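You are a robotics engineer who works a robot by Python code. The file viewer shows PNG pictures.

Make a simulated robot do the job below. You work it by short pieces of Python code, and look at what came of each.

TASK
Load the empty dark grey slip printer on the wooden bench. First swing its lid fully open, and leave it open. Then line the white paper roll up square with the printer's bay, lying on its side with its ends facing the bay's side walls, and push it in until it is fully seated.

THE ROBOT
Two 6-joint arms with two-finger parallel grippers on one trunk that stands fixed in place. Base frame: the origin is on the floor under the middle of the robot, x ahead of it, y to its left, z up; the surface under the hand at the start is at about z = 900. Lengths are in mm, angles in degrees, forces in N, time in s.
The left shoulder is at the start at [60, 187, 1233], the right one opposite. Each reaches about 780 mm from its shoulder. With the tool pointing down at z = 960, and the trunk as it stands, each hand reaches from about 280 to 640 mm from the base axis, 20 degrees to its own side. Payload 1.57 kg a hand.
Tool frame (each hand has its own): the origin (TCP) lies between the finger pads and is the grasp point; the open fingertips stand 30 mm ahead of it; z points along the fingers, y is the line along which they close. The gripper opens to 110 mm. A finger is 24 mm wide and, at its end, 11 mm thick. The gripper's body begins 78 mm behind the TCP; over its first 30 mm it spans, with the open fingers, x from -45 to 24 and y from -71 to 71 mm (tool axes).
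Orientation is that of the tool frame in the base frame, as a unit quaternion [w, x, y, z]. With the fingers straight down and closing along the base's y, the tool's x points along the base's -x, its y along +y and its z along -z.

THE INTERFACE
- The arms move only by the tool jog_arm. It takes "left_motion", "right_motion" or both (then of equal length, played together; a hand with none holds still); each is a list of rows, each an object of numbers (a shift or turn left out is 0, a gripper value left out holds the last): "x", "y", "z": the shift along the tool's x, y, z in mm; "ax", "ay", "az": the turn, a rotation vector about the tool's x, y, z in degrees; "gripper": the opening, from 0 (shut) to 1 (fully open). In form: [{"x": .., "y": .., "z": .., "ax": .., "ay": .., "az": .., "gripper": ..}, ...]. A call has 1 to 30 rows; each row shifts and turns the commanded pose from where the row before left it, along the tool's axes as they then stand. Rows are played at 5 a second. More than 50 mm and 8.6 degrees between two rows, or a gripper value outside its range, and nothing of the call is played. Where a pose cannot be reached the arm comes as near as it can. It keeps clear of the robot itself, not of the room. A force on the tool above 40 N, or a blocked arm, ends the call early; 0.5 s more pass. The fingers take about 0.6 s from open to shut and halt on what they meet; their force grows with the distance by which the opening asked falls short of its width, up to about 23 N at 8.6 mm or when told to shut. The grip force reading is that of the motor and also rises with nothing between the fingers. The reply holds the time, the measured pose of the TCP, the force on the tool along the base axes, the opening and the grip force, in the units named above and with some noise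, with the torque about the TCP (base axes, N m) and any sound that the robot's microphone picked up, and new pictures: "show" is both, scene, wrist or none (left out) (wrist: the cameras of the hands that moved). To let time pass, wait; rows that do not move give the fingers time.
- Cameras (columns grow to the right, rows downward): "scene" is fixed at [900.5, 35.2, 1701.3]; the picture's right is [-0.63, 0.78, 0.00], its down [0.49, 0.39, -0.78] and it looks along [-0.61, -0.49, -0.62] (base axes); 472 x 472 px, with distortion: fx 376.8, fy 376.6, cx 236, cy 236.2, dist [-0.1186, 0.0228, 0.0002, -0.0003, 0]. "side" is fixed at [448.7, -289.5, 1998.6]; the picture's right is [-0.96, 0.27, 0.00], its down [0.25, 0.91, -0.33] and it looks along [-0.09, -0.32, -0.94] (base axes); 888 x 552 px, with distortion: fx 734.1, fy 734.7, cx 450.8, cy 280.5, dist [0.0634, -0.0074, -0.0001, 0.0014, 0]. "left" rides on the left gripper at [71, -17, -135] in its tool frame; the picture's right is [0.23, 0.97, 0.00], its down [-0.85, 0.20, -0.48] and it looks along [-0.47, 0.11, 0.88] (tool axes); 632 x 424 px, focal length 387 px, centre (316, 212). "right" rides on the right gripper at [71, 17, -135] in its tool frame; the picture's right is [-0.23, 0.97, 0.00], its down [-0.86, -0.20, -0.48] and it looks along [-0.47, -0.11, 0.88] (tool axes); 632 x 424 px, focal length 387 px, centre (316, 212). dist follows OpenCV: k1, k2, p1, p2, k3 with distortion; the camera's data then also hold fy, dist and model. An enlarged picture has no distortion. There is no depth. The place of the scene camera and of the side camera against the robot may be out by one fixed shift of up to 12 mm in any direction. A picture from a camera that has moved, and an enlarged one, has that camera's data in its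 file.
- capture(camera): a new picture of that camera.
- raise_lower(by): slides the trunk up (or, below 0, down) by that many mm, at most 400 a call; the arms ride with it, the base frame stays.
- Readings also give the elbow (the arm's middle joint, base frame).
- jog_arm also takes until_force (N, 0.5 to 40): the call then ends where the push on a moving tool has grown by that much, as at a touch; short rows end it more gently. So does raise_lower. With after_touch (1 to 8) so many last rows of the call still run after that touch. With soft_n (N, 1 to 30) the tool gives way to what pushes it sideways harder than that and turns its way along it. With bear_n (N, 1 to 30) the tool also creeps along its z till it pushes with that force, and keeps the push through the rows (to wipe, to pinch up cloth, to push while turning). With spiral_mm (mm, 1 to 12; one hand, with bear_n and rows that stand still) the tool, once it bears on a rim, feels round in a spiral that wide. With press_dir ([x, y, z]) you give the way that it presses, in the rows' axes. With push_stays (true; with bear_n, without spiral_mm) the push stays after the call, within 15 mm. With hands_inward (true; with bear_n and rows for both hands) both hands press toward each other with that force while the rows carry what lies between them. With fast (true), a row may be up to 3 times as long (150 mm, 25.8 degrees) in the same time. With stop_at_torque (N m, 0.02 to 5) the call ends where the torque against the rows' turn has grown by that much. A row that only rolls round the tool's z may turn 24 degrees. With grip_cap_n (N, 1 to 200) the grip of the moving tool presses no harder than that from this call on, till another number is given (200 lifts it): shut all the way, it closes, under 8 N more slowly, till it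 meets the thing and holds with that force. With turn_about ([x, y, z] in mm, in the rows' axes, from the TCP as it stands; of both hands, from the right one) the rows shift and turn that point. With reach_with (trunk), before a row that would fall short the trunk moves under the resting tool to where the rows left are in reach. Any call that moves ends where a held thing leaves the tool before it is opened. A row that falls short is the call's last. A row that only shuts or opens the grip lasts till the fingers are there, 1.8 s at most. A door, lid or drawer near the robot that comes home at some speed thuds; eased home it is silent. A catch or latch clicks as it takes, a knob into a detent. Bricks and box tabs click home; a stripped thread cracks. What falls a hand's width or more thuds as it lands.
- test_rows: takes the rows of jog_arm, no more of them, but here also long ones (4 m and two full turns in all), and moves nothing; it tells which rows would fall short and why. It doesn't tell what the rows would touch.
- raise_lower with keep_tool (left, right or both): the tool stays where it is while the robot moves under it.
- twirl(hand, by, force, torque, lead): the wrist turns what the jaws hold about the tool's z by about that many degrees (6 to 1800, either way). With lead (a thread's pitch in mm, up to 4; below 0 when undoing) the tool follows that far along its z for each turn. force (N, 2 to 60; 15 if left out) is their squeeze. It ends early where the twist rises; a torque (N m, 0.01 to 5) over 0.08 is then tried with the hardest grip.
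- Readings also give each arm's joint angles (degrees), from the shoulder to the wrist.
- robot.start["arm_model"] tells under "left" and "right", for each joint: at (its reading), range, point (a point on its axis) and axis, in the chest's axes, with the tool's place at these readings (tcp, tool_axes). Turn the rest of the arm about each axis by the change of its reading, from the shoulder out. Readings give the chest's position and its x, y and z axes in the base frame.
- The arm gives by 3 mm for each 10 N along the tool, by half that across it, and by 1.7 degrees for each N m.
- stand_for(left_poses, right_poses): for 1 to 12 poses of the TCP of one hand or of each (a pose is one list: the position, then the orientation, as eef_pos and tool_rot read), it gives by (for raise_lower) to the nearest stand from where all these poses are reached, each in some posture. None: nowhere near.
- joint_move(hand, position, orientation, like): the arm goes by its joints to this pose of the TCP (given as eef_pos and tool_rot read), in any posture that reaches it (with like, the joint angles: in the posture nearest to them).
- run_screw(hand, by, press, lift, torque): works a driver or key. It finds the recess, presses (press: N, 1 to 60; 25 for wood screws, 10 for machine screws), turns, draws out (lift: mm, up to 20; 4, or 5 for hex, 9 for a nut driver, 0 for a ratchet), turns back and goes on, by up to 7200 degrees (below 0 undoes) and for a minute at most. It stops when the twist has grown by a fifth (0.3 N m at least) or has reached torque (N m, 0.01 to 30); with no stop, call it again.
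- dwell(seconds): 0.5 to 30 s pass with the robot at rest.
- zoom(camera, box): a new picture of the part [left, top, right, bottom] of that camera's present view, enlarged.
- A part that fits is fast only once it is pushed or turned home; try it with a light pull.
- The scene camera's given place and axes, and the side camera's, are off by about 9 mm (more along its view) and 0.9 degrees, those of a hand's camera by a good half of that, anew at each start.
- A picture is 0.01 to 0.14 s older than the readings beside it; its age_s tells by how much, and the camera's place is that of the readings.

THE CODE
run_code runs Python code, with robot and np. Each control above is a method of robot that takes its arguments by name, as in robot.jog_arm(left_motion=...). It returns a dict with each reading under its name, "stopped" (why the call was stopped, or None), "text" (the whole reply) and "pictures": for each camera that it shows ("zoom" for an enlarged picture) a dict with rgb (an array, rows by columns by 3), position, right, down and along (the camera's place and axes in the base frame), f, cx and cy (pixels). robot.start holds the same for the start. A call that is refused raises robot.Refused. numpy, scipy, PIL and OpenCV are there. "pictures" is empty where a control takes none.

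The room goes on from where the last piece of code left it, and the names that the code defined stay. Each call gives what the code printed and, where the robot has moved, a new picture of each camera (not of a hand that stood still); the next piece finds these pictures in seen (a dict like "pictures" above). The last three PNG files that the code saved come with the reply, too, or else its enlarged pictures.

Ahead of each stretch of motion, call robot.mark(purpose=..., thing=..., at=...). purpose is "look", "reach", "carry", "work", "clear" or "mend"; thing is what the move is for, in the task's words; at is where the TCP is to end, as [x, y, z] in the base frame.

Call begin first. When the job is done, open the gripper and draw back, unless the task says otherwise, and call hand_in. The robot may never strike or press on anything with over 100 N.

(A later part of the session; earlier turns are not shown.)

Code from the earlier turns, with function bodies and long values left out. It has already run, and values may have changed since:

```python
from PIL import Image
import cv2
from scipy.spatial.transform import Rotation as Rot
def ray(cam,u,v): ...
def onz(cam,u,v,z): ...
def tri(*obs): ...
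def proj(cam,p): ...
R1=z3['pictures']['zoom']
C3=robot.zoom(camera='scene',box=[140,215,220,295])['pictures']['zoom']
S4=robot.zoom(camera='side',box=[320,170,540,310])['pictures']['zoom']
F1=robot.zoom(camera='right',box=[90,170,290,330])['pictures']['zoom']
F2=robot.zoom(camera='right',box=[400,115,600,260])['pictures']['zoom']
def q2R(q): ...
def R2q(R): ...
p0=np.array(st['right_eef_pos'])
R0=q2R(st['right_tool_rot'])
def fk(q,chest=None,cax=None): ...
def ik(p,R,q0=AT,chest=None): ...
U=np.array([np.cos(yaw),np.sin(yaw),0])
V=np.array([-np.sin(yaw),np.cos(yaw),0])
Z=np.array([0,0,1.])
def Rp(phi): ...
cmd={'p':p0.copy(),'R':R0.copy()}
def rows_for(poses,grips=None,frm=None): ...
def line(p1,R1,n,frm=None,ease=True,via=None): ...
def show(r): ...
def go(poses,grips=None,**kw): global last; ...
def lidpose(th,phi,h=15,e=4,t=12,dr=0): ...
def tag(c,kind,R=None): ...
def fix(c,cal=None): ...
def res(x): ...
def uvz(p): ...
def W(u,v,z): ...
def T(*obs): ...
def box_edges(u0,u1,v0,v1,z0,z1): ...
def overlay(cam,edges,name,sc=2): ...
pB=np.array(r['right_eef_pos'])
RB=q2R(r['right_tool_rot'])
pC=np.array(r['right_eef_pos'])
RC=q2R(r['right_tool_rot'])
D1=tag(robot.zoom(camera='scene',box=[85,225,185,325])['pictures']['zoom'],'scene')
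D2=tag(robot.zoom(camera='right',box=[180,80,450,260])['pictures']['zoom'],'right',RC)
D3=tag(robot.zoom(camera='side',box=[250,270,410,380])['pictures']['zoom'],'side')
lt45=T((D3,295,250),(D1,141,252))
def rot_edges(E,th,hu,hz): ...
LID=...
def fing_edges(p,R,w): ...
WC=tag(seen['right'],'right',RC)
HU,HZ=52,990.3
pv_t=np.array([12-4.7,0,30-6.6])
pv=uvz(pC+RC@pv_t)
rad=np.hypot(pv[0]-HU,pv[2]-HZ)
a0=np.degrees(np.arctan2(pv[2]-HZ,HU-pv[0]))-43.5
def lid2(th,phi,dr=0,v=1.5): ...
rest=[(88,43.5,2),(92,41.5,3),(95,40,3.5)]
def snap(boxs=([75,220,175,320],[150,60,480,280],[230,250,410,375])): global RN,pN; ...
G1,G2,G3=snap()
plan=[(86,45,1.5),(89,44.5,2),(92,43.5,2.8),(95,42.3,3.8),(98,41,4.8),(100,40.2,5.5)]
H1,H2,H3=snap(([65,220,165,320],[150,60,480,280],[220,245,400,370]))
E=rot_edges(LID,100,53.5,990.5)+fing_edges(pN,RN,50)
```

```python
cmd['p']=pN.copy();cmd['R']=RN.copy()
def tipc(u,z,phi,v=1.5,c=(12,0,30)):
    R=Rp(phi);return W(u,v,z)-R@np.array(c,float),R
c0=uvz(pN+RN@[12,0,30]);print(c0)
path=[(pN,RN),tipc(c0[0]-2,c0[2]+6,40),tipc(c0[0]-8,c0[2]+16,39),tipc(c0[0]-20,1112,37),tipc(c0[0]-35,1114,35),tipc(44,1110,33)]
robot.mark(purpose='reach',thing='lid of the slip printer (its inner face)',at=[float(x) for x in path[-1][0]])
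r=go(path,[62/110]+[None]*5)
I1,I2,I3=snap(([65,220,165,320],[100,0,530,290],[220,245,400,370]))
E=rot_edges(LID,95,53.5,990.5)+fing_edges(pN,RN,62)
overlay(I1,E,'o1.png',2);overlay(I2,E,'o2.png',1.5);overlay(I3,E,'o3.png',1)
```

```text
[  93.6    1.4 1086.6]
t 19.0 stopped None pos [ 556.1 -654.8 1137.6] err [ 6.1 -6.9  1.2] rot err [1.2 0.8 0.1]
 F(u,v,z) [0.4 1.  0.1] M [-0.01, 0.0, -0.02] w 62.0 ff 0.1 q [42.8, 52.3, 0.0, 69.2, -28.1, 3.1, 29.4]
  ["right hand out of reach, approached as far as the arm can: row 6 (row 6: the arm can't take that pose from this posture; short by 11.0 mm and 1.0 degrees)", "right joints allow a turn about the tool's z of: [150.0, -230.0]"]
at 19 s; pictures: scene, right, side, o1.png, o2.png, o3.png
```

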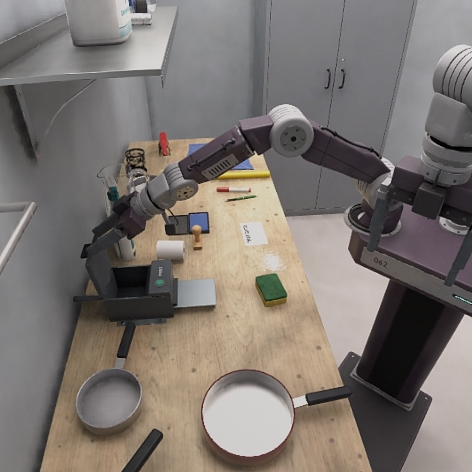

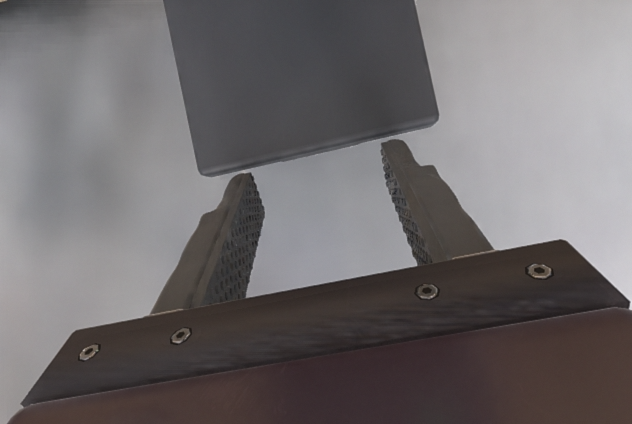

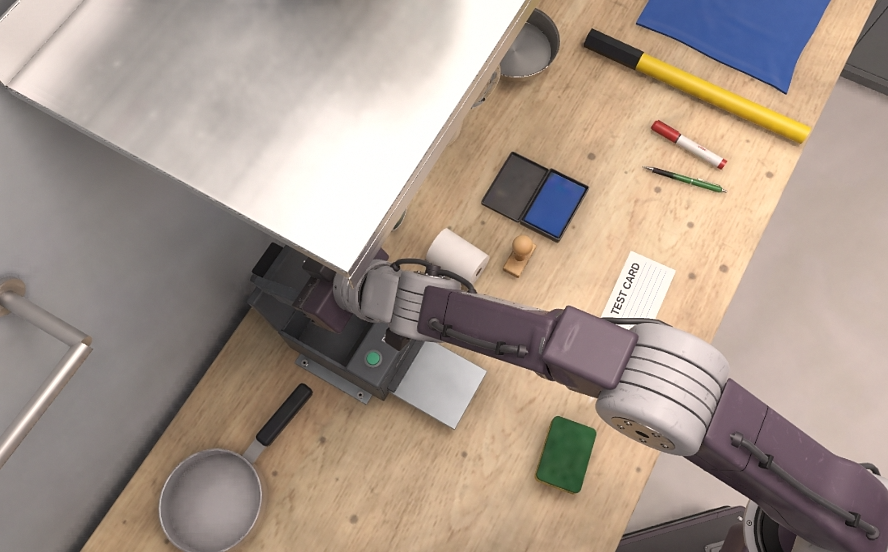

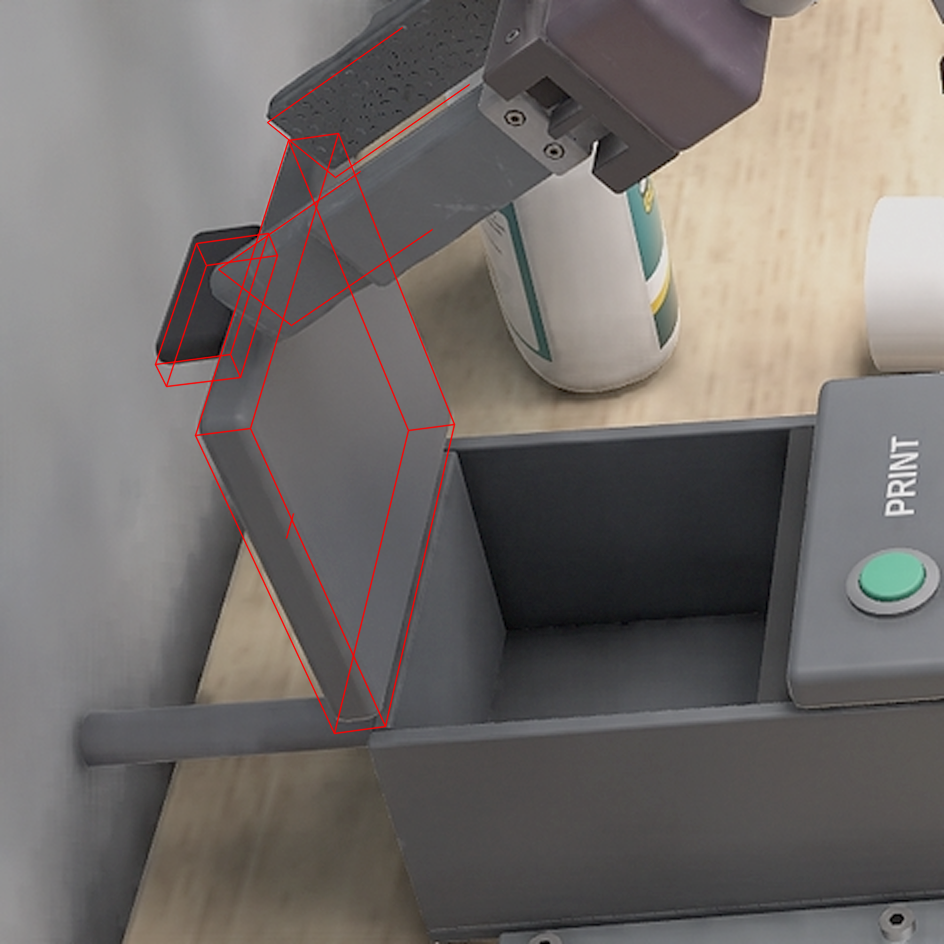

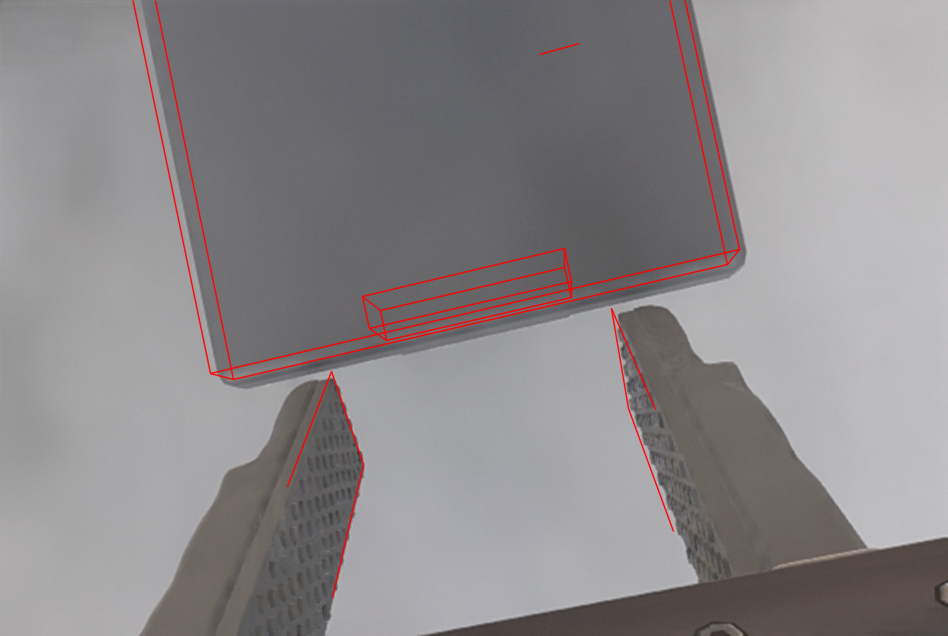

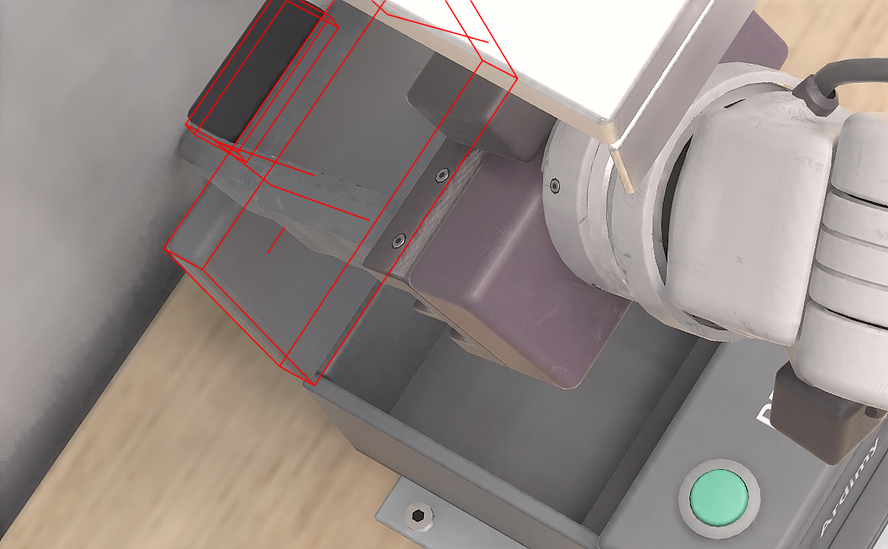

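```python
cmd['p']=pN.copy();cmd['R']=RN.copy()
FC=(-12,0,30)
print(uvz(pN+RN@FC))
pl=[(62,1130,37),(54,1124,41),(50,1111,44),(49,1098,45),(51,1089,45)]
path=[tipc(u,z,ph,c=FC) for u,z,ph in pl]
push=[]
for th in np.arange(95,123,2.5):
    a=np.radians(th-2.2);push.append(tipc(53.5-98*np.cos(a),990.5+98*np.sin(a),45-(th-95)*0.17,c=FC))
q=last['right_joint angles']
for p,R in path+push:
    q,e=ik(p,R,q);print(uvz(p+R@FC),q,round(e,1))
print(robot.test_rows(right_motion=rows_for(path+push))['text'])
robot.mark(purpose='reach',thing='lid of the slip printer (its inner face)',at=[float(x) for x in path[-1][0]])
r=go(path)
if r['stopped'] is None and np.linalg.norm(np.array(r['right_eef_pos'])-cmd['p'])<5:
    robot.mark(purpose='work',thing='lid of the slip printer',at=[float(x) for x in push[6][0]])
    r=go(push,until_force=4)
J1,J2,J3=snap(([65,220,165,320],[100,0,530,290],[220,245,400,370]))
print(uvz(pN+RN@FC))
```

```text
[  66.1    1.  1130.6]
[  62.     1.5 1130. ] [ 42.6  52.9   0.   66.4 -14.3   8.   15.6] 0.0
[  54.     1.5 1124. ] [42.6 52.8  0.  64.3 -7.6 14.   9. ] 0.0
[  50.     1.5 1111. ] [42.6 54.3  0.  61.7 -5.6 18.   7. ] 0.0
[  49.     1.5 1098. ] [42.6 55.7  0.  61.1 -5.4 18.3  6.8] 0.0
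[  51.     1.5 1089. ] [42.6 57.1  0.  60.5 -5.6 17.5  7. ] 0.0
[  58.3    1.5 1088.4] [42.7 59.1  0.  56.4 -5.  19.6  6.4] 0.0
[  62.6    1.5 1088.1] [42.7 60.1  0.  54.8 -4.9 19.8  6.3] 0.0
[  66.8    1.5 1087.6] [42.7 61.1  0.  53.1 -4.9 20.1  6.2] 0.0
[  71.     1.5 1086.9] [42.7 62.2  0.  51.3 -4.8 20.3  6.1] 0.0
[  75.2    1.5 1086.1] [42.7 63.4  0.  49.4 -4.8 20.6  6. ] 0.0
[  79.4    1.5 1085. ] [42.7 64.6  0.  47.5 -4.7 20.9  6. ] 0.0
[  83.5    1.5 1083.8] [42.8 65.8  0.  45.5 -4.6 21.2  5.9] 0.0
[  87.5    1.5 1082.4] [42.8 67.1  0.  43.4 -4.6 21.6  5.8] 0.0
[  91.5    1.5 1080.8] [42.8 68.5  0.  41.1 -4.5 22.   5.7] 0.0
[  95.4    1.5 1079.1] [42.8 70.   0.  38.7 -4.4 22.5  5.6] 0.0
[  99.2    1.5 1077.2] [42.8 71.6  0.  36.1 -4.3 23.1  5.4] 0.0
[ 102.9    1.5 1075.1] [42.8 73.4  0.  33.3 -4.2 23.8  5.3] 0.0
every row is in reach
t 21.0 stopped None pos [ 546.7 -645.7 1102.1] err [-0.4 -0.7  0.4] rot err [-0.2  0.  -0. ]
 F(u,v,z) [-0.1 -0.4 -0.3] M [-0.03, 0.0, 0.0] w 62.0 ff 0.1 q [42.5, 56.2, 0.0, 61.4, -6.0, 17.3, 7.4]
  ["right joints allow a turn about the tool's z of: [160.0, -180.0]"]
t 22.5 stopped stopped in row 4 (right hand): the force on the tool changed by as much as was asked; the commanded pose now lies on the row's line, as far along as the tool got pos [ 555.1 -654.  1100.1] err [-28.1  27.1  14.7] rot err [2.7 3.1 0. ]
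 F(u,v,z) [0.  0.1 0.8] M [0.04, 0.0, 0.01] w 62.0 ff 0.0 q [42.6, 59.4, 0.0, 55.3, -5.5, 19.8, 6.6]
  ["right joints allow a turn about the tool's z of: [160.0, -180.0]", "stopped in row 4 (right hand): the force on the tool changed by as much as was asked; the commanded pose now lies on the row's line, as far along as the tool got"]
[  63.1    0.7 1087.6]
at 22 s; pictures: scene, right, side, 051_zoom.png, 052_zoom.png, 053_zoom.png
```

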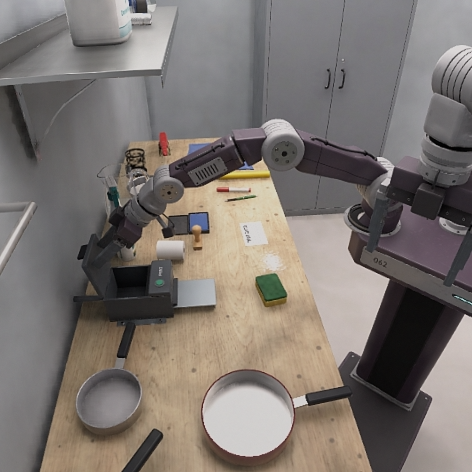

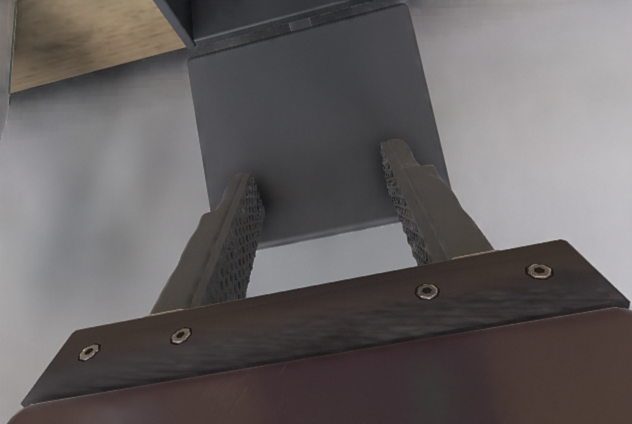

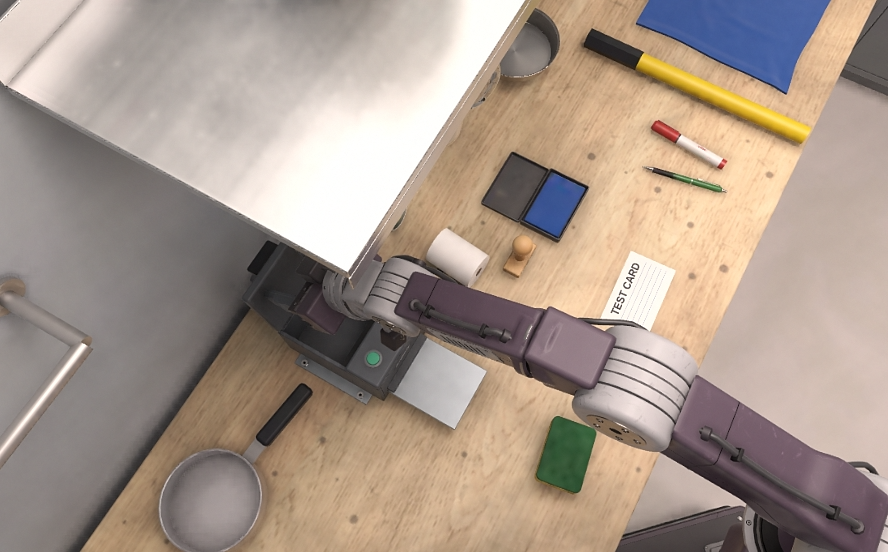

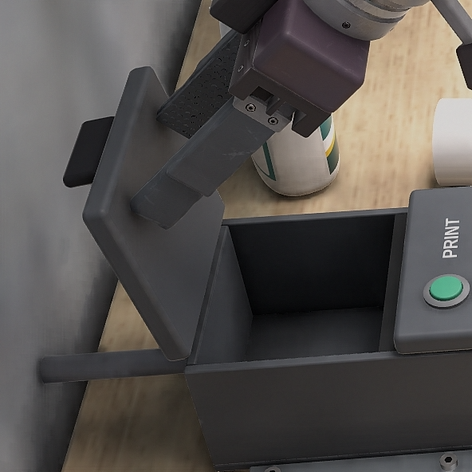

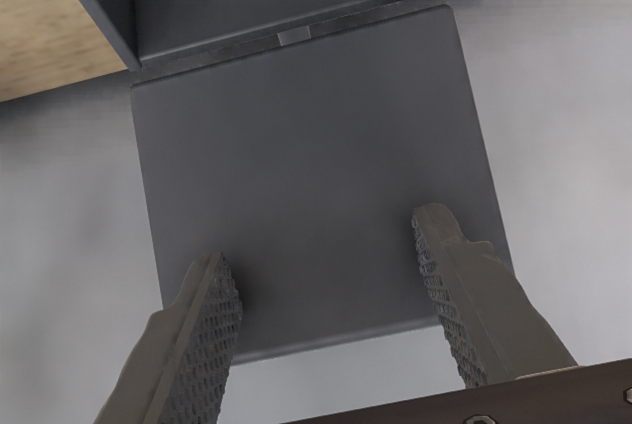

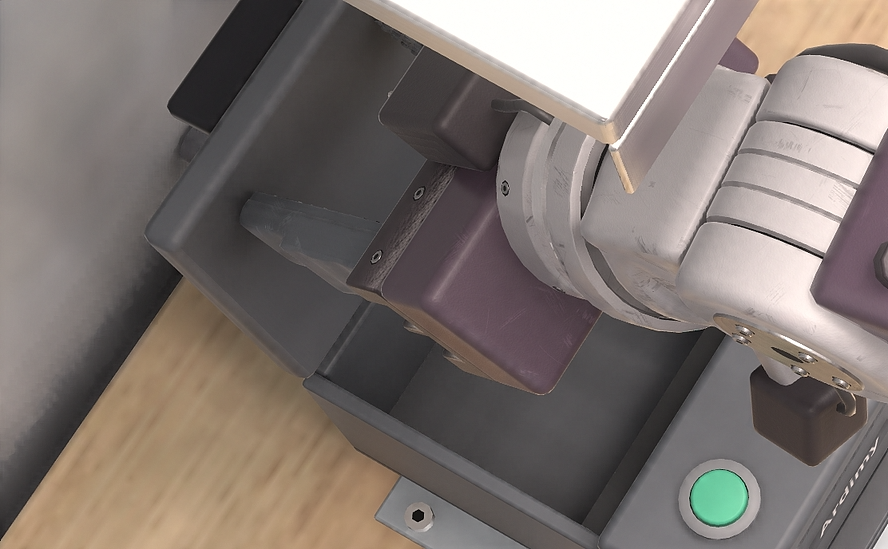

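```python
tdir=0.99*U-0.14*Z
robot.mark(purpose='work',thing='lid of the slip printer',at=[float(x) for x in cmd['p']+4*tdir])
r=go([(cmd['p']+d*tdir,cmd['R']) for d in (1,2,3,4,4,4)],until_force=12)
K1,K2,K3=snap(([65,220,165,320],[100,0,530,290],[220,245,400,370]))
print(uvz(pN+RN@FC))
Image.fromarray(np.hstack([x['rgb'][0:400,100:400] for x in (I3,J3,K3)])).save('o1.png')
LID=box_edges(-61,52,-60,62,988,1000)+box_edges(-54.5,-46.5,-24,26,1000,1019.5)
overlay(K1,rot_edges(LID,99,53,990.5)+fing_edges(pN,RN,62),'o2.png',2)
```

```text
t 23.8 stopped None pos [ 556.2 -654.4 1101. ] err [-1.7  2.4  1.5] rot err [ 0.3 -0.6 -0.1]
 F(u,v,z) [-8.3 -0.1 -0.4] M [0.08, 0.05, 0.01] w 62.0 ff 0.1 q [42.8, 60.2, 0.0, 54.0, -4.1, 20.2, 5.6]
  ["right joints allow a turn about the tool's z of: [170.0, -180.0]"]
[  64.2    1.3 1088.6]
at 24 s; pictures: scene, side, o1.png, o2.png
```

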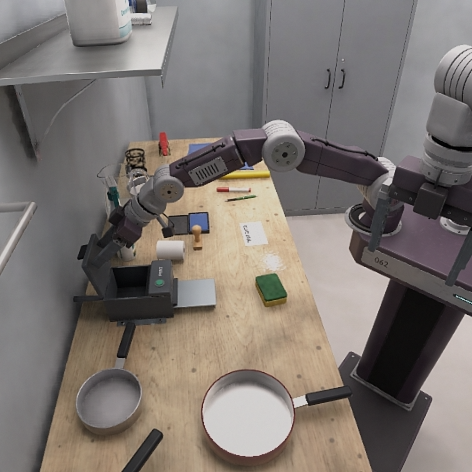

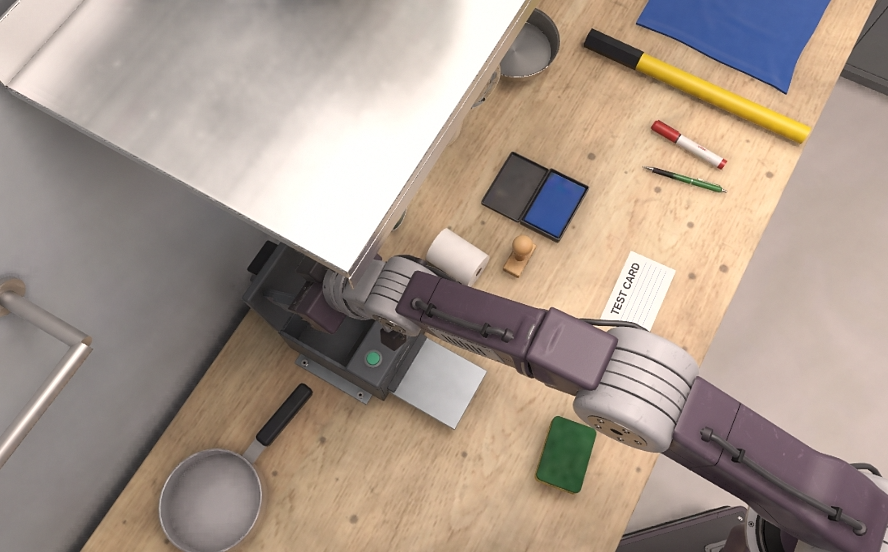

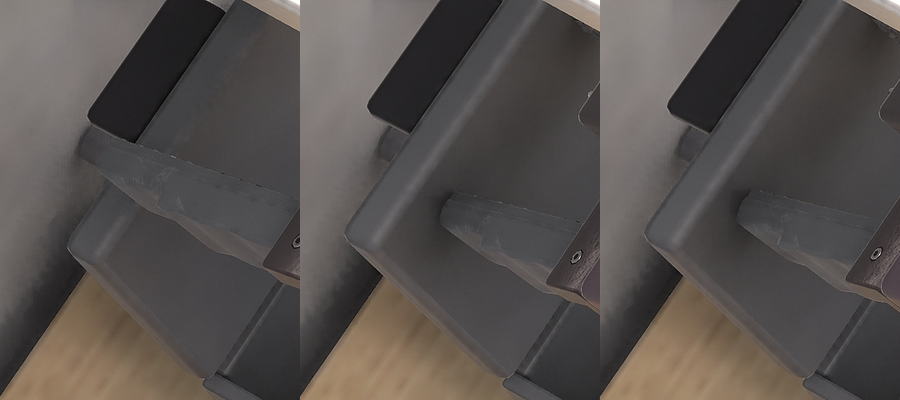

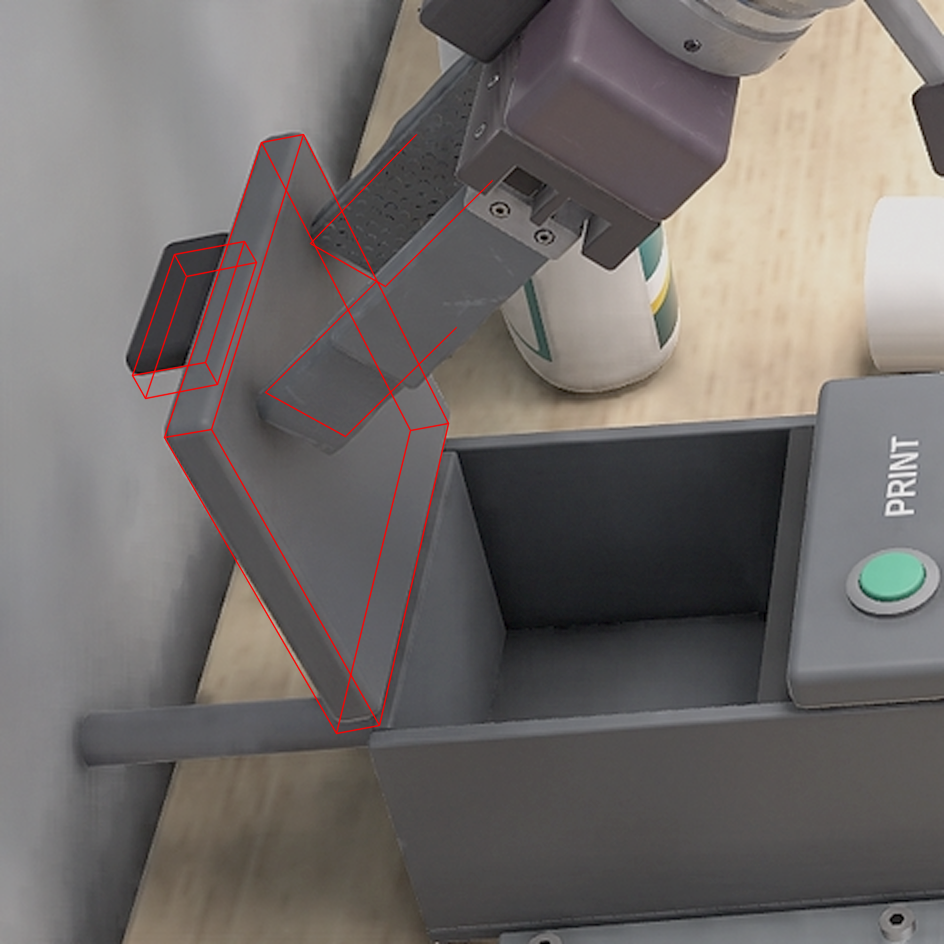

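```python
def onzW(c,u,v,z): return uvz(onz(fix(c),u,v,z))
print('back near outer top',T((H1,185,372),(H3,304,385)))
print('back far inner top',onzW(H1,228.5,226,986),'front far inner top',onzW(H1,394,215,986),'front near inner',onzW(H1,379,352,986),onzW(H3,581,524,986),'back near inner',onzW(H3,325,377,986))
c=fix(H1)
for px in ((252.5,315),(382,306)):
    o,d=ray(c,*px)
    for v in (-55,-56): print('floor at far wall',uvz(o+d*((v-uvz(o)[1])/(d@V))))
BAY=box_edges(-53,48,-55,57,906,986)
overlay(H1,BAY,'o1.png',2);overlay(H3,BAY,'o2.png',1)
# roll silhouettes
def cyl_edges(c,yawd,r,L):
    a=np.array([np.cos(np.radians(yawd)),np.sin(np.radians(yawd)),0]);b=np.array([-a[1],a[0],0]);o=[]
    for s in (-L/2,L/2):
        pts=[np.array(c)+s*a+r*(np.cos(t)*b+np.sin(t)*Z) for t in np.linspace(0,2*np.pi,41)]
        o+=[(pts[i],pts[i+1]) for i in range(40)]
    return o
cs=[onzW(S4,u,v,930) for u,v in [(508,228),(430,350),(676,338),(597,461)]];print(cs)
cc=np.mean(cs,0);d=(cs[0]+cs[1]-cs[2]-cs[3])/2;print(cc,np.linalg.norm(d),np.degrees(np.arctan2(d[1],d[0])))
RE=cyl_edges(cc,np.degrees(np.arctan2(d[1],d[0])),29,80)
overlay(S4,RE,'a.png',1);overlay(C3,RE,'b.png',1);overlay(R1,RE,'c.png',1)
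Image.fromarray(np.hstack([np.array(Image.open('a.png'))[200:500,400:700],np.array(Image.open('b.png'))[50:350,50:350],np.array(Image.open('c.png'))[80:380,0:300]])).save('o3.png')
```

```text
back near outer top (array([ 54.1,  63. , 985.7]), [0.1, 0.1])
back far inner top [ 48.3 -53.2 986. ] front far inner top [-49.9 -52.8 986. ] front near inner [-50.3  59.3 986. ] [-49.6  57.9 986. ] back near inner [ 49.3  57.4 986. ]
floor at far wall [ 49.3 -55.  907.7]
floor at far wall [ 49.6 -56.  906.7]
floor at far wall [-31.1 -55.  907.2]
floor at far wall [-30.9 -56.  906.2]
[array([ -63.7, -216.8,  930. ]), array([ -62.6, -155.7,  930. ]), array([-145.6, -208.1,  930. ]), array([-143.1, -147.3,  930. ])]
[-103.8 -182.   930. ] 81.68032819078252 -6.006598020104693
at 24 s; pictures: b.png, c.png, o3.png
```

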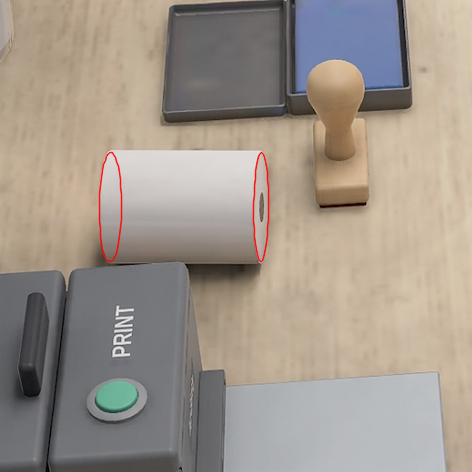

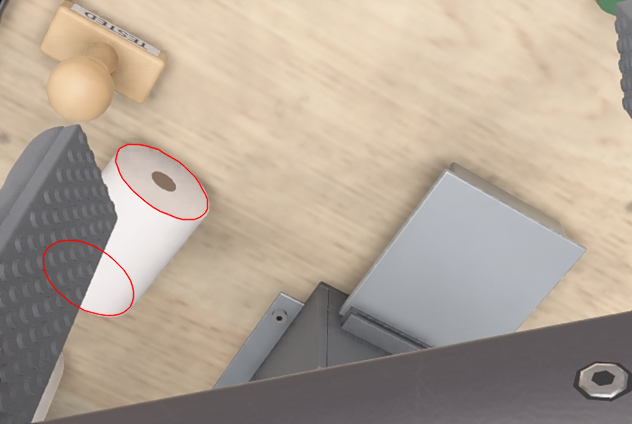

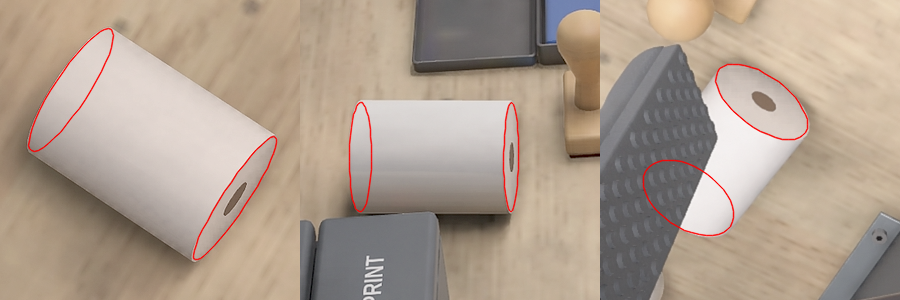

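View /workdir/runs/start0/o1.png

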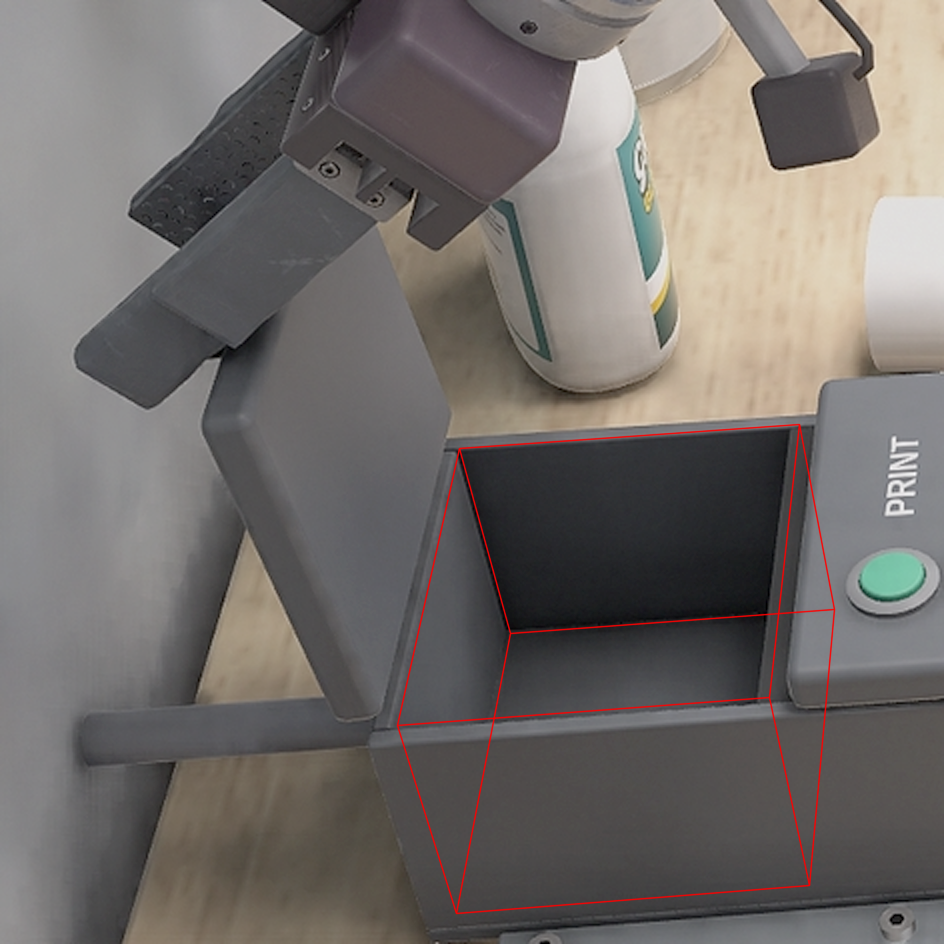

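View /workdir/runs/start0/o2.png

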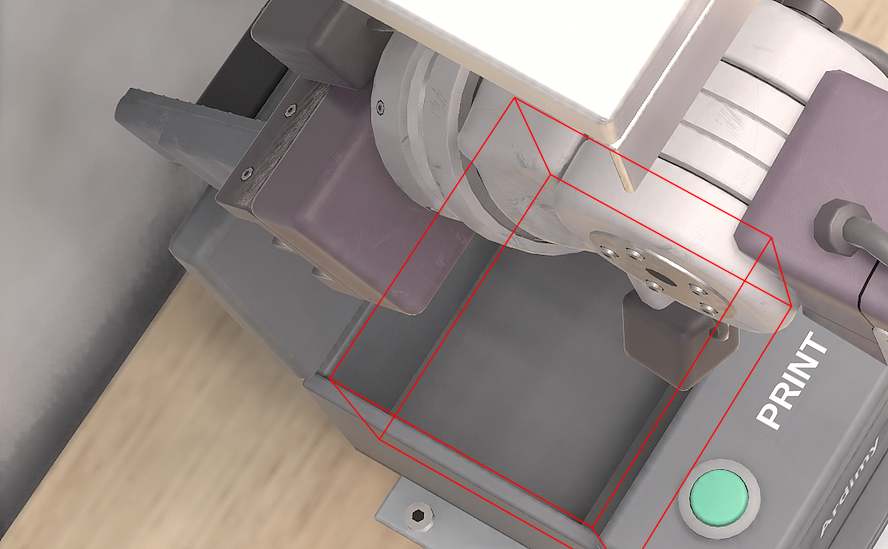

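```python
def bright(im,g=0.5,k=1.3): return np.clip(255*k*(im/255.)**g,0,255).astype(np.uint8)
Image.fromarray(cv2.resize(bright(WC['rgb'][0:150,140:430]),None,fx=3,fy=3,interpolation=cv2.INTER_CUBIC)).save('o1.png')
K4=tag(robot.zoom(camera='scene',box=[98,252,168,312])['pictures']['zoom'],'scene')
K5=tag(robot.zoom(camera='side',box=[275,280,395,375])['pictures']['zoom'],'side')
Image.fromarray(cv2.resize(bright(K4['rgb']),None,fx=2,fy=2,interpolation=cv2.INTER_CUBIC)).save('o2.png')
Image.fromarray(bright(K5['rgb'],.8,1.7)).save('o3.png')
print(onzW(H3,391,414,907),onzW(H3,497,250,907),onzW(H3,581,524,907),onzW(H3,675,392,907),onzW(H3,581,524,986),onzW(H3,675,392,986))
```

```text
[ 48.8  47.6 907. ] [ 49.  -21.3 907. ] [-30.1  48.3 907. ] [-33.8  -7.8 907. ] [-49.6  57.9 986. ] [-53.    5.8 986. ]
at 24 s; pictures: o1.png, o2.png, o3.png
```

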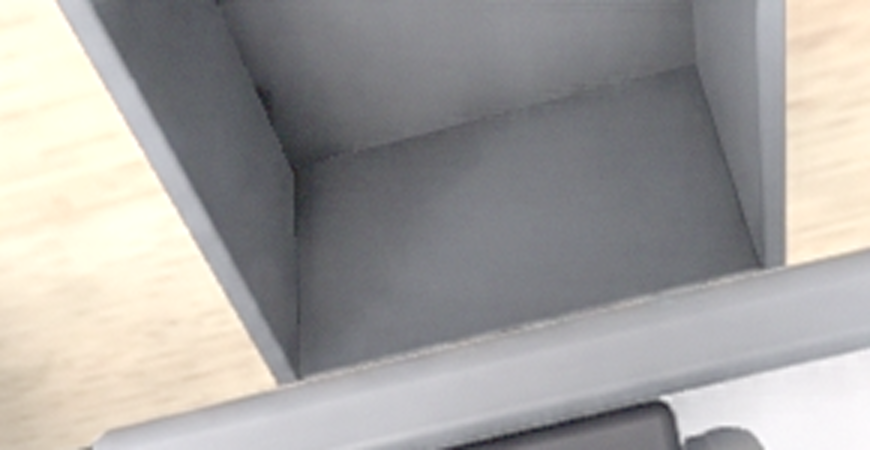

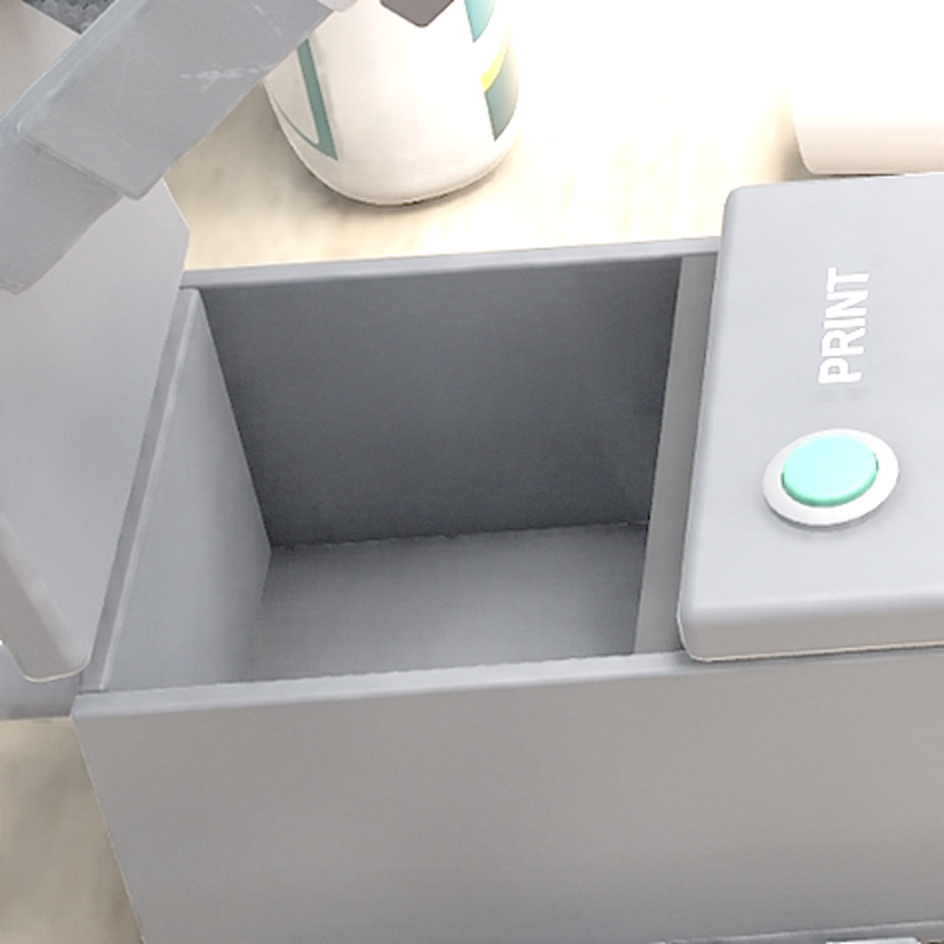

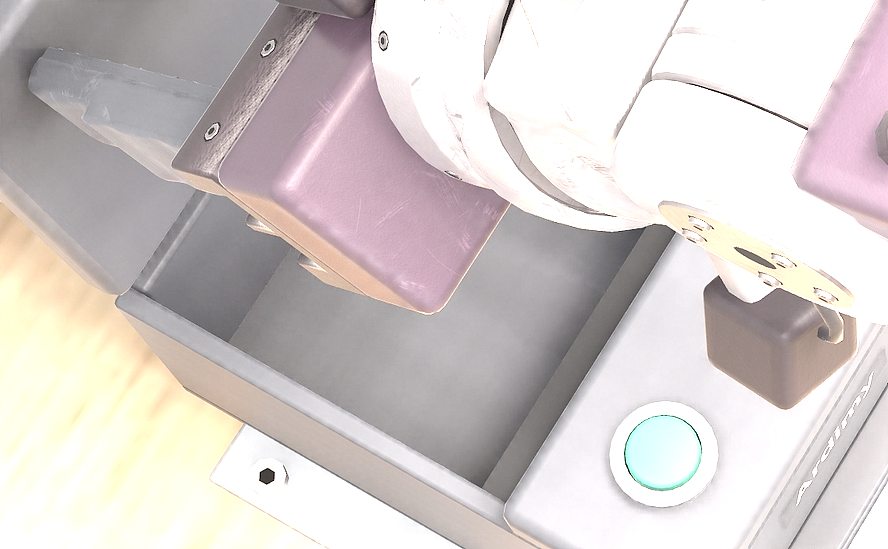

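```python
def ontool(c,p,R,u,v,x):
    o,d=ray(fix(c),u,v);o=R.T@(o-p);d=R.T@d;return o+d*(x-o[0])/d[0]
print('pad edge');
for px in [(119,49),(260,213),(400,375)]: print(ontool(F2,p0,R0,*px,11.5))
print('outer')
for px in [(165,36),(200,48),(235,88),(262,106),(305,106),(340,140),(400,175),(450,225),(520,280),(590,337)]: print(ontool(F2,p0,R0,*px,11.5),ontool(F2,p0,R0,*px,10))
print('other finger')
for px in [(353,35),(240,222),(130,400),(330,37),(305,47),(275,95),(240,135),(205,150),(170,200),(120,265),(60,350),(8,415)]: print(ontool(F1,p0,R0,*px,11.5))
L1=robot.zoom(camera='scene',box=[355,170,472,320])['pictures']['zoom']
L2=tag(robot.zoom(camera='side',box=[255,275,335,325])['pictures']['zoom'],'side')
L3=tag(robot.zoom(camera='scene',box=[88,228,138,275])['pictures']['zoom'],'scene')
```

```text
pad edge
[11.5 56.  28.8]
[ 11.5  55.9 -29.7]
[ 11.5  55.9 -61.3]
outer
[11.5 63.3 29.9] [10.  64.4 33.9]
[11.5 66.  21.8] [10.  67.1 25.6]
[11.5 65.1  4.7] [10.  66.3  8.1]
[11.5 65.9 -2.8] [10.  67.1  0.5]
[11.5 70.2 -5.5] [10.  71.5 -2.3]
[ 11.5  69.8 -16.7] [ 10.   71.  -13.7]
[ 11.5  71.4 -27.8] [ 10.   72.7 -25.1]
[ 11.5  70.7 -39.7] [ 10.   71.9 -37.3]
[ 11.5  71.  -51.2] [ 10.   72.3 -49. ]
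[ 11.5  71.2 -61. ] [ 10.   72.4 -59.1]
other finger
[ 11.5 -53.1  28.9]
[ 11.5 -52.9 -29.8]
[ 11.5 -53.1 -61.7]
[ 11.5 -58.   30.5]
[ 11.5 -62.2  28.3]
[ 11.5 -61.5   9.4]
[ 11.5 -63.   -3.1]
[ 11.5 -67.8  -5.8]
[ 11.5 -67.4 -19.6]
[ 11.5 -67.8 -34.5]
[ 11.5 -67.4 -50.5]
[ 11.5 -68.  -60.5]
at 24 s; pictures: 062_zoom.png, 063_zoom.png, 064_zoom.png
```

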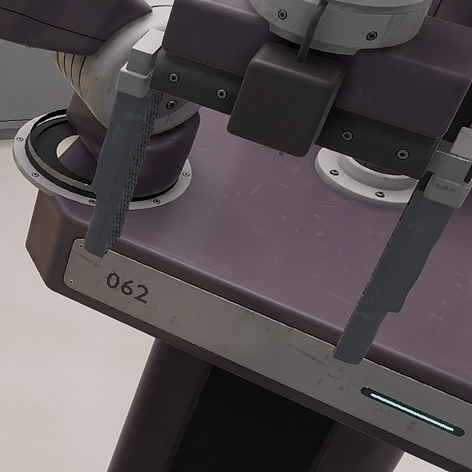

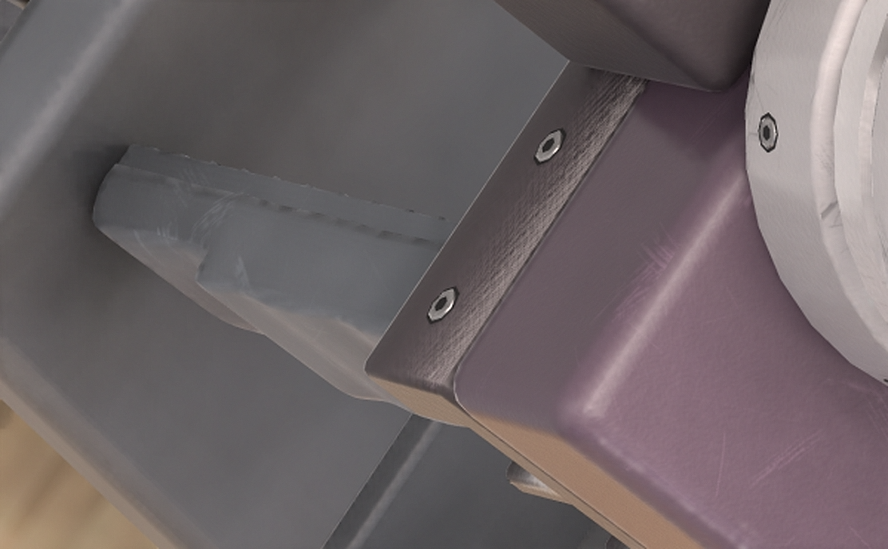

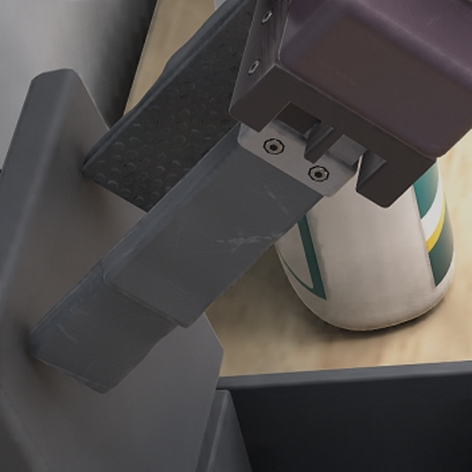

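```python
rc=W(-104,-182,930.3);ryaw=-6.0
def Rz(d): return Rot.from_rotvec([0,0,np.radians(d)]).as_matrix()
ra=Rz(ryaw)@U; fw=Rz(ryaw-90)@U
LC=np.array([12.,0,30])
def pickpose(gam,off,phi=65,dz=0):
    R=Rot.from_rotvec(fw*np.radians(gam)).as_matrix()@Rz(ryaw-90)@Rp(phi)
    return rc-4*fw+(20+dz)*Z-off*ra-R@LC,R
print(last['chest position'])
for gam,off in [(0,10),(1.5,10),(2,8),(2.5,6),(2.5,8),(3,6),(3.5,4),(4,0)]:
    p,R=pickpose(gam,off);q,e=ik(p,R,[51,75,0,25,0,70,-80]);print(gam,off,R[:,2]@ra,q,round(e,1),np.linalg.norm(fk(q)[2][5]-fk(q)[2][1]))
for uc,phi in [(0,65),(0,64),(-3,65),(-5,65),(-8,65)]:
    for z in (957.5,1000,1060):
        p,R=tipc(uc-4,z,phi,v=2);q,e=ik(p,R,[43,75,0,25,0,50,0]);print(uc,phi,z,q,round(e,1))
```

```text
[-0.4, -0.1, 1231.1]
0 10 -3.8982787229794775e-17 [ 50.7  86.5   0.   14.2 -25.4  79.9  94.9] 4.7 541.2749283710663
1.5 10 0.02372437209228127 [ 50.7  84.    0.   19.7 -25.8  76.4  96.8] 0.0 540.6615478785654
2 8 0.031629685625136496 [ 50.7  83.6   0.   20.5 -25.9  75.6  97.3] 0.0 540.4631289913374
2.5 6 0.03953259043497208 [ 50.7  83.3   0.   21.2 -26.   74.8  97.7] 0.0 540.266471769611
2.5 8 0.03953259043497208 [ 50.7  80.9   0.   26.3 -26.3  72.3  98.9] 0.0 538.269129950394
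3 6 0.04743248468498937 [ 50.7  80.7   0.   26.7 -26.4  71.7  99.3] 0.0 538.0744553582264
3.5 4 0.055328766767655586 [ 50.7  80.6   0.   27.1 -26.6  71.1  99.6] 0.0 537.8818950956778
4 0 0.06322083535051834 [ 50.7  82.5   0.   23.  -26.3  72.5  98.8] 0.0 539.6888315296424
0 65 957.5 [42.8 80.5  0.  25.4 -1.3 49.1  2.9] 0.0
0 65 1000 [42.8 75.9  0.  25.7 -1.2 53.5  2.8] 0.0
0 65 1060 [42.8 75.   0.  14.2 -1.  65.6  2.5] 2.2
0 64 957.5 [42.8 77.4  0.  32.5 -1.4 44.1  3.1] 0.0
0 64 1000 [42.8 72.7  0.  32.9 -1.3 48.4  2.9] 0.0
0 64 1060 [42.8 70.7  0.  23.6 -1.2 59.8  2.6] 0.0
-3 65 957.5 [42.8 78.1  0.  30.7 -1.3 46.3  3. ] 0.0
-3 65 1000 [42.8 73.4  0.  30.9 -1.2 50.7  2.8] 0.0
-3 65 1060 [42.8 73.6  0.  17.1 -1.1 64.4  2.5] 0.0
-5 65 957.5 [42.8 76.8  0.  33.4 -1.4 44.8  3. ] 0.0
-5 65 1000 [42.8 72.2  0.  33.6 -1.3 49.3  2.9] 0.0
-5 65 1060 [42.8 70.1  0.  24.4 -1.1 60.5  2.6] 0.0
-8 65 957.5 [42.7 75.2  0.  36.9 -1.4 42.9  3.1] 0.0
-8 65 1000 [42.7 70.5  0.  37.1 -1.3 47.4  3. ] 0.0
-8 65 1060 [42.7 67.4  0.  30.  -1.1 57.6  2.7] 0.0
at 24 s; pictures: none, as the robot has not moved
```

```python
cmd['p']=cmd['p']  # commanded pose still presses 2-3 mm into the stop
pk,Rk=pickpose(2.5,8,dz=-1.5)
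prek=pk+38*Z
def bez(ps,s):
    ps=[np.array(p) for p in ps]
    while len(ps)>1: ps=[(1-s)*a+s*b for a,b in zip(ps,ps[1:])]
    return ps[0]
def ease(s): return 0.35*s+0.65*(3*s*s-2*s**3)
def sm(s,a,b): s=np.clip((s-a)/(b-a),0,1);return 0.5*s+0.5*(3*s*s-2*s**3)
def ori(yawd,phi,gam):
    f=Rz(yawd)@U
    return Rot.from_rotvec(f*np.radians(gam)).as_matrix()@Rz(yawd)@Rp(phi)
n=20;path=[]
for i in range(1,n+1):
    s=i/n
    path.append((bez([cmd['p'],W(-70,0,1105),W(-115,-160,1085),prek],ease(s)),ori((ryaw-90)*sm(s,0.12,1),44.6+20.4*sm(s,0.03,0.55),2.5*sm(s,.3,1))))
def handpts(p,R,w=110):
    pts=[(x,y,z) for x in (-12,12) for y in (-w/2-16,w/2+16) for z in (30,-20)]+[(x,y,z) for x in (-45,24) for y in (-71,0,71) for z in (-78,-120)]+[(90,17,-135),(71,17,-115)]
    return np.array([uvz(p+R@np.array(a,float)) for a in pts])
def check(path,w=110):
    q=last['right_joint angles']
    rows=rows_for(path)
    for (p,R),rw in zip(path,rows):
        q,e=ik(p,R,q);h=handpts(p,R,w);js=fk(q)[2]
        db=np.min(np.hypot(h[:,0]-45,h[:,1]+202))-42
        print(uvz(p),q,round(e,1),'bottle',round(db),'minz',round(h[:,2].min()),'maxu',round(h[:,0].max()),'wz',round(js[5][2]),'step',round(np.linalg.norm([rw[k] for k in 'xyz'])),round(np.linalg.norm([rw['a'+k] for k in 'xyz']),1))
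    print(robot.test_rows(right_motion=rows)['text'])
check(path+[(pk,Rk)])
```

```text
[  30.2    0.5 1099.9] [42.8 59.7  0.  55.5 -4.6 20.   5.9] 0.0 bottle 90 minz 1070 maxu 60 wz 1272 step 7 0.6
[  20.7   -0.7 1100.2] [42.9 57.8  0.  58.3 -4.2 20.5  5.5] 0.0 bottle 88 minz 1070 maxu 50 wz 1276 step 10 1.4
[   9.2   -3.2 1100.4] [42.6 55.9  0.  61.  -7.6 21.7 10.3] 0.0 bottle 85 minz 1070 maxu 40 wz 1282 step 12 2.6
[  -3.5   -7.8 1100.3] [ 42.   54.1   0.   63.2 -13.4  24.1  18.9] 0.0 bottle 82 minz 1070 maxu 31 wz 1288 step 14 4.3
[ -17.   -14.7 1099.8] [ 41.5  52.6   0.   64.9 -17.8  27.3  26.8] 0.0 bottle 80 minz 1069 maxu 23 wz 1293 step 15 5.0
[ -30.7  -24.1 1098.7] [ 41.3  51.5   0.   65.9 -20.8  31.   33.6] 0.0 bottle 81 minz 1067 maxu 14 wz 1298 step 17 5.7
[ -44.1  -35.9 1096.8] [ 41.6  50.9   0.   66.3 -22.3  34.9  39.3] 0.0 bottle 85 minz 1065 maxu 5 wz 1302 step 18 6.1
[ -56.8  -49.8 1094.2] [ 42.3  50.6   0.   66.3 -22.9  38.6  44.5] 0.0 bottle 93 minz 1062 maxu -2 wz 1305 step 19 6.5
[ -68.4  -65.3 1090.6] [ 43.3  50.7   0.   65.9 -23.1  42.1  49.4] 0.0 bottle 104 minz 1058 maxu -9 wz 1305 step 20 6.7
[ -78.8  -81.8 1086.1] [ 44.5  51.2   0.   65.2 -23.2  45.1  54.4] 0.0 bottle 117 minz 1053 maxu -15 wz 1304 step 20 6.9
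[ -87.8  -98.5 1080.6] [ 45.8  52.    0.   64.3 -23.5  47.6  59.5] 0.0 bottle 108 minz 1047 maxu -20 wz 1301 step 20 6.9
[ -95.2 -114.6 1074.3] [ 46.8  52.9   0.   64.1 -25.2  49.   66.2] 0.0 bottle 89 minz 1041 maxu -24 wz 1294 step 19 6.8
[-101.1 -129.4 1067.2] [ 47.8  54.3   0.   62.8 -26.4  50.9  72.4] 0.0 bottle 72 minz 1033 maxu -27 wz 1287 step 17 6.7
[-105.6 -142.4 1059.6] [ 48.6  56.4   0.   60.4 -27.2  53.3  78. ] 0.0 bottle 59 minz 1026 maxu -31 wz 1280 step 16 6.5
[-108.9 -153.1 1051.7] [ 49.3  58.9   0.   57.  -27.5  56.1  83. ] 0.0 bottle 50 minz 1017 maxu -33 wz 1272 step 14 6.2
[-111.  -161.5 1043.7] [ 49.9  61.9   0.   52.8 -27.5  59.3  87.4] 0.0 bottle 45 minz 1009 maxu -36 wz 1264 step 12 5.8
[-112.2 -167.6 1036.1] [ 50.2  65.1   0.   47.7 -27.3  62.9  91.1] 0.0 bottle 43 minz 1001 maxu -38 wz 1256 step 10 5.3
[-112.7 -171.6 1029.2] [ 50.5  68.6   0.   41.9 -26.9  66.6  94.1] 0.0 bottle 44 minz 994 maxu -40 wz 1249 step 8 4.7
[-112.8 -174.  1023.4] [ 50.6  72.3   0.   35.4 -26.4  70.7  96.3] 0.0 bottle 45 minz 988 maxu -41 wz 1243 step 6 4.0
[-112.7 -175.2 1019. ] [ 50.7  76.3   0.   27.9 -25.9  75.1  97.5] 0.0 bottle 46 minz 984 maxu -39 wz 1239 step 4 3.2
[-112.7 -175.2  981. ] [ 50.7  81.2   0.   26.1 -26.4  72.3  99. ] 0.0 bottle 46 minz 946 maxu -39 wz 1201 step 38 0.0
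every row is in reach
at 24 s; pictures: scene, side
```

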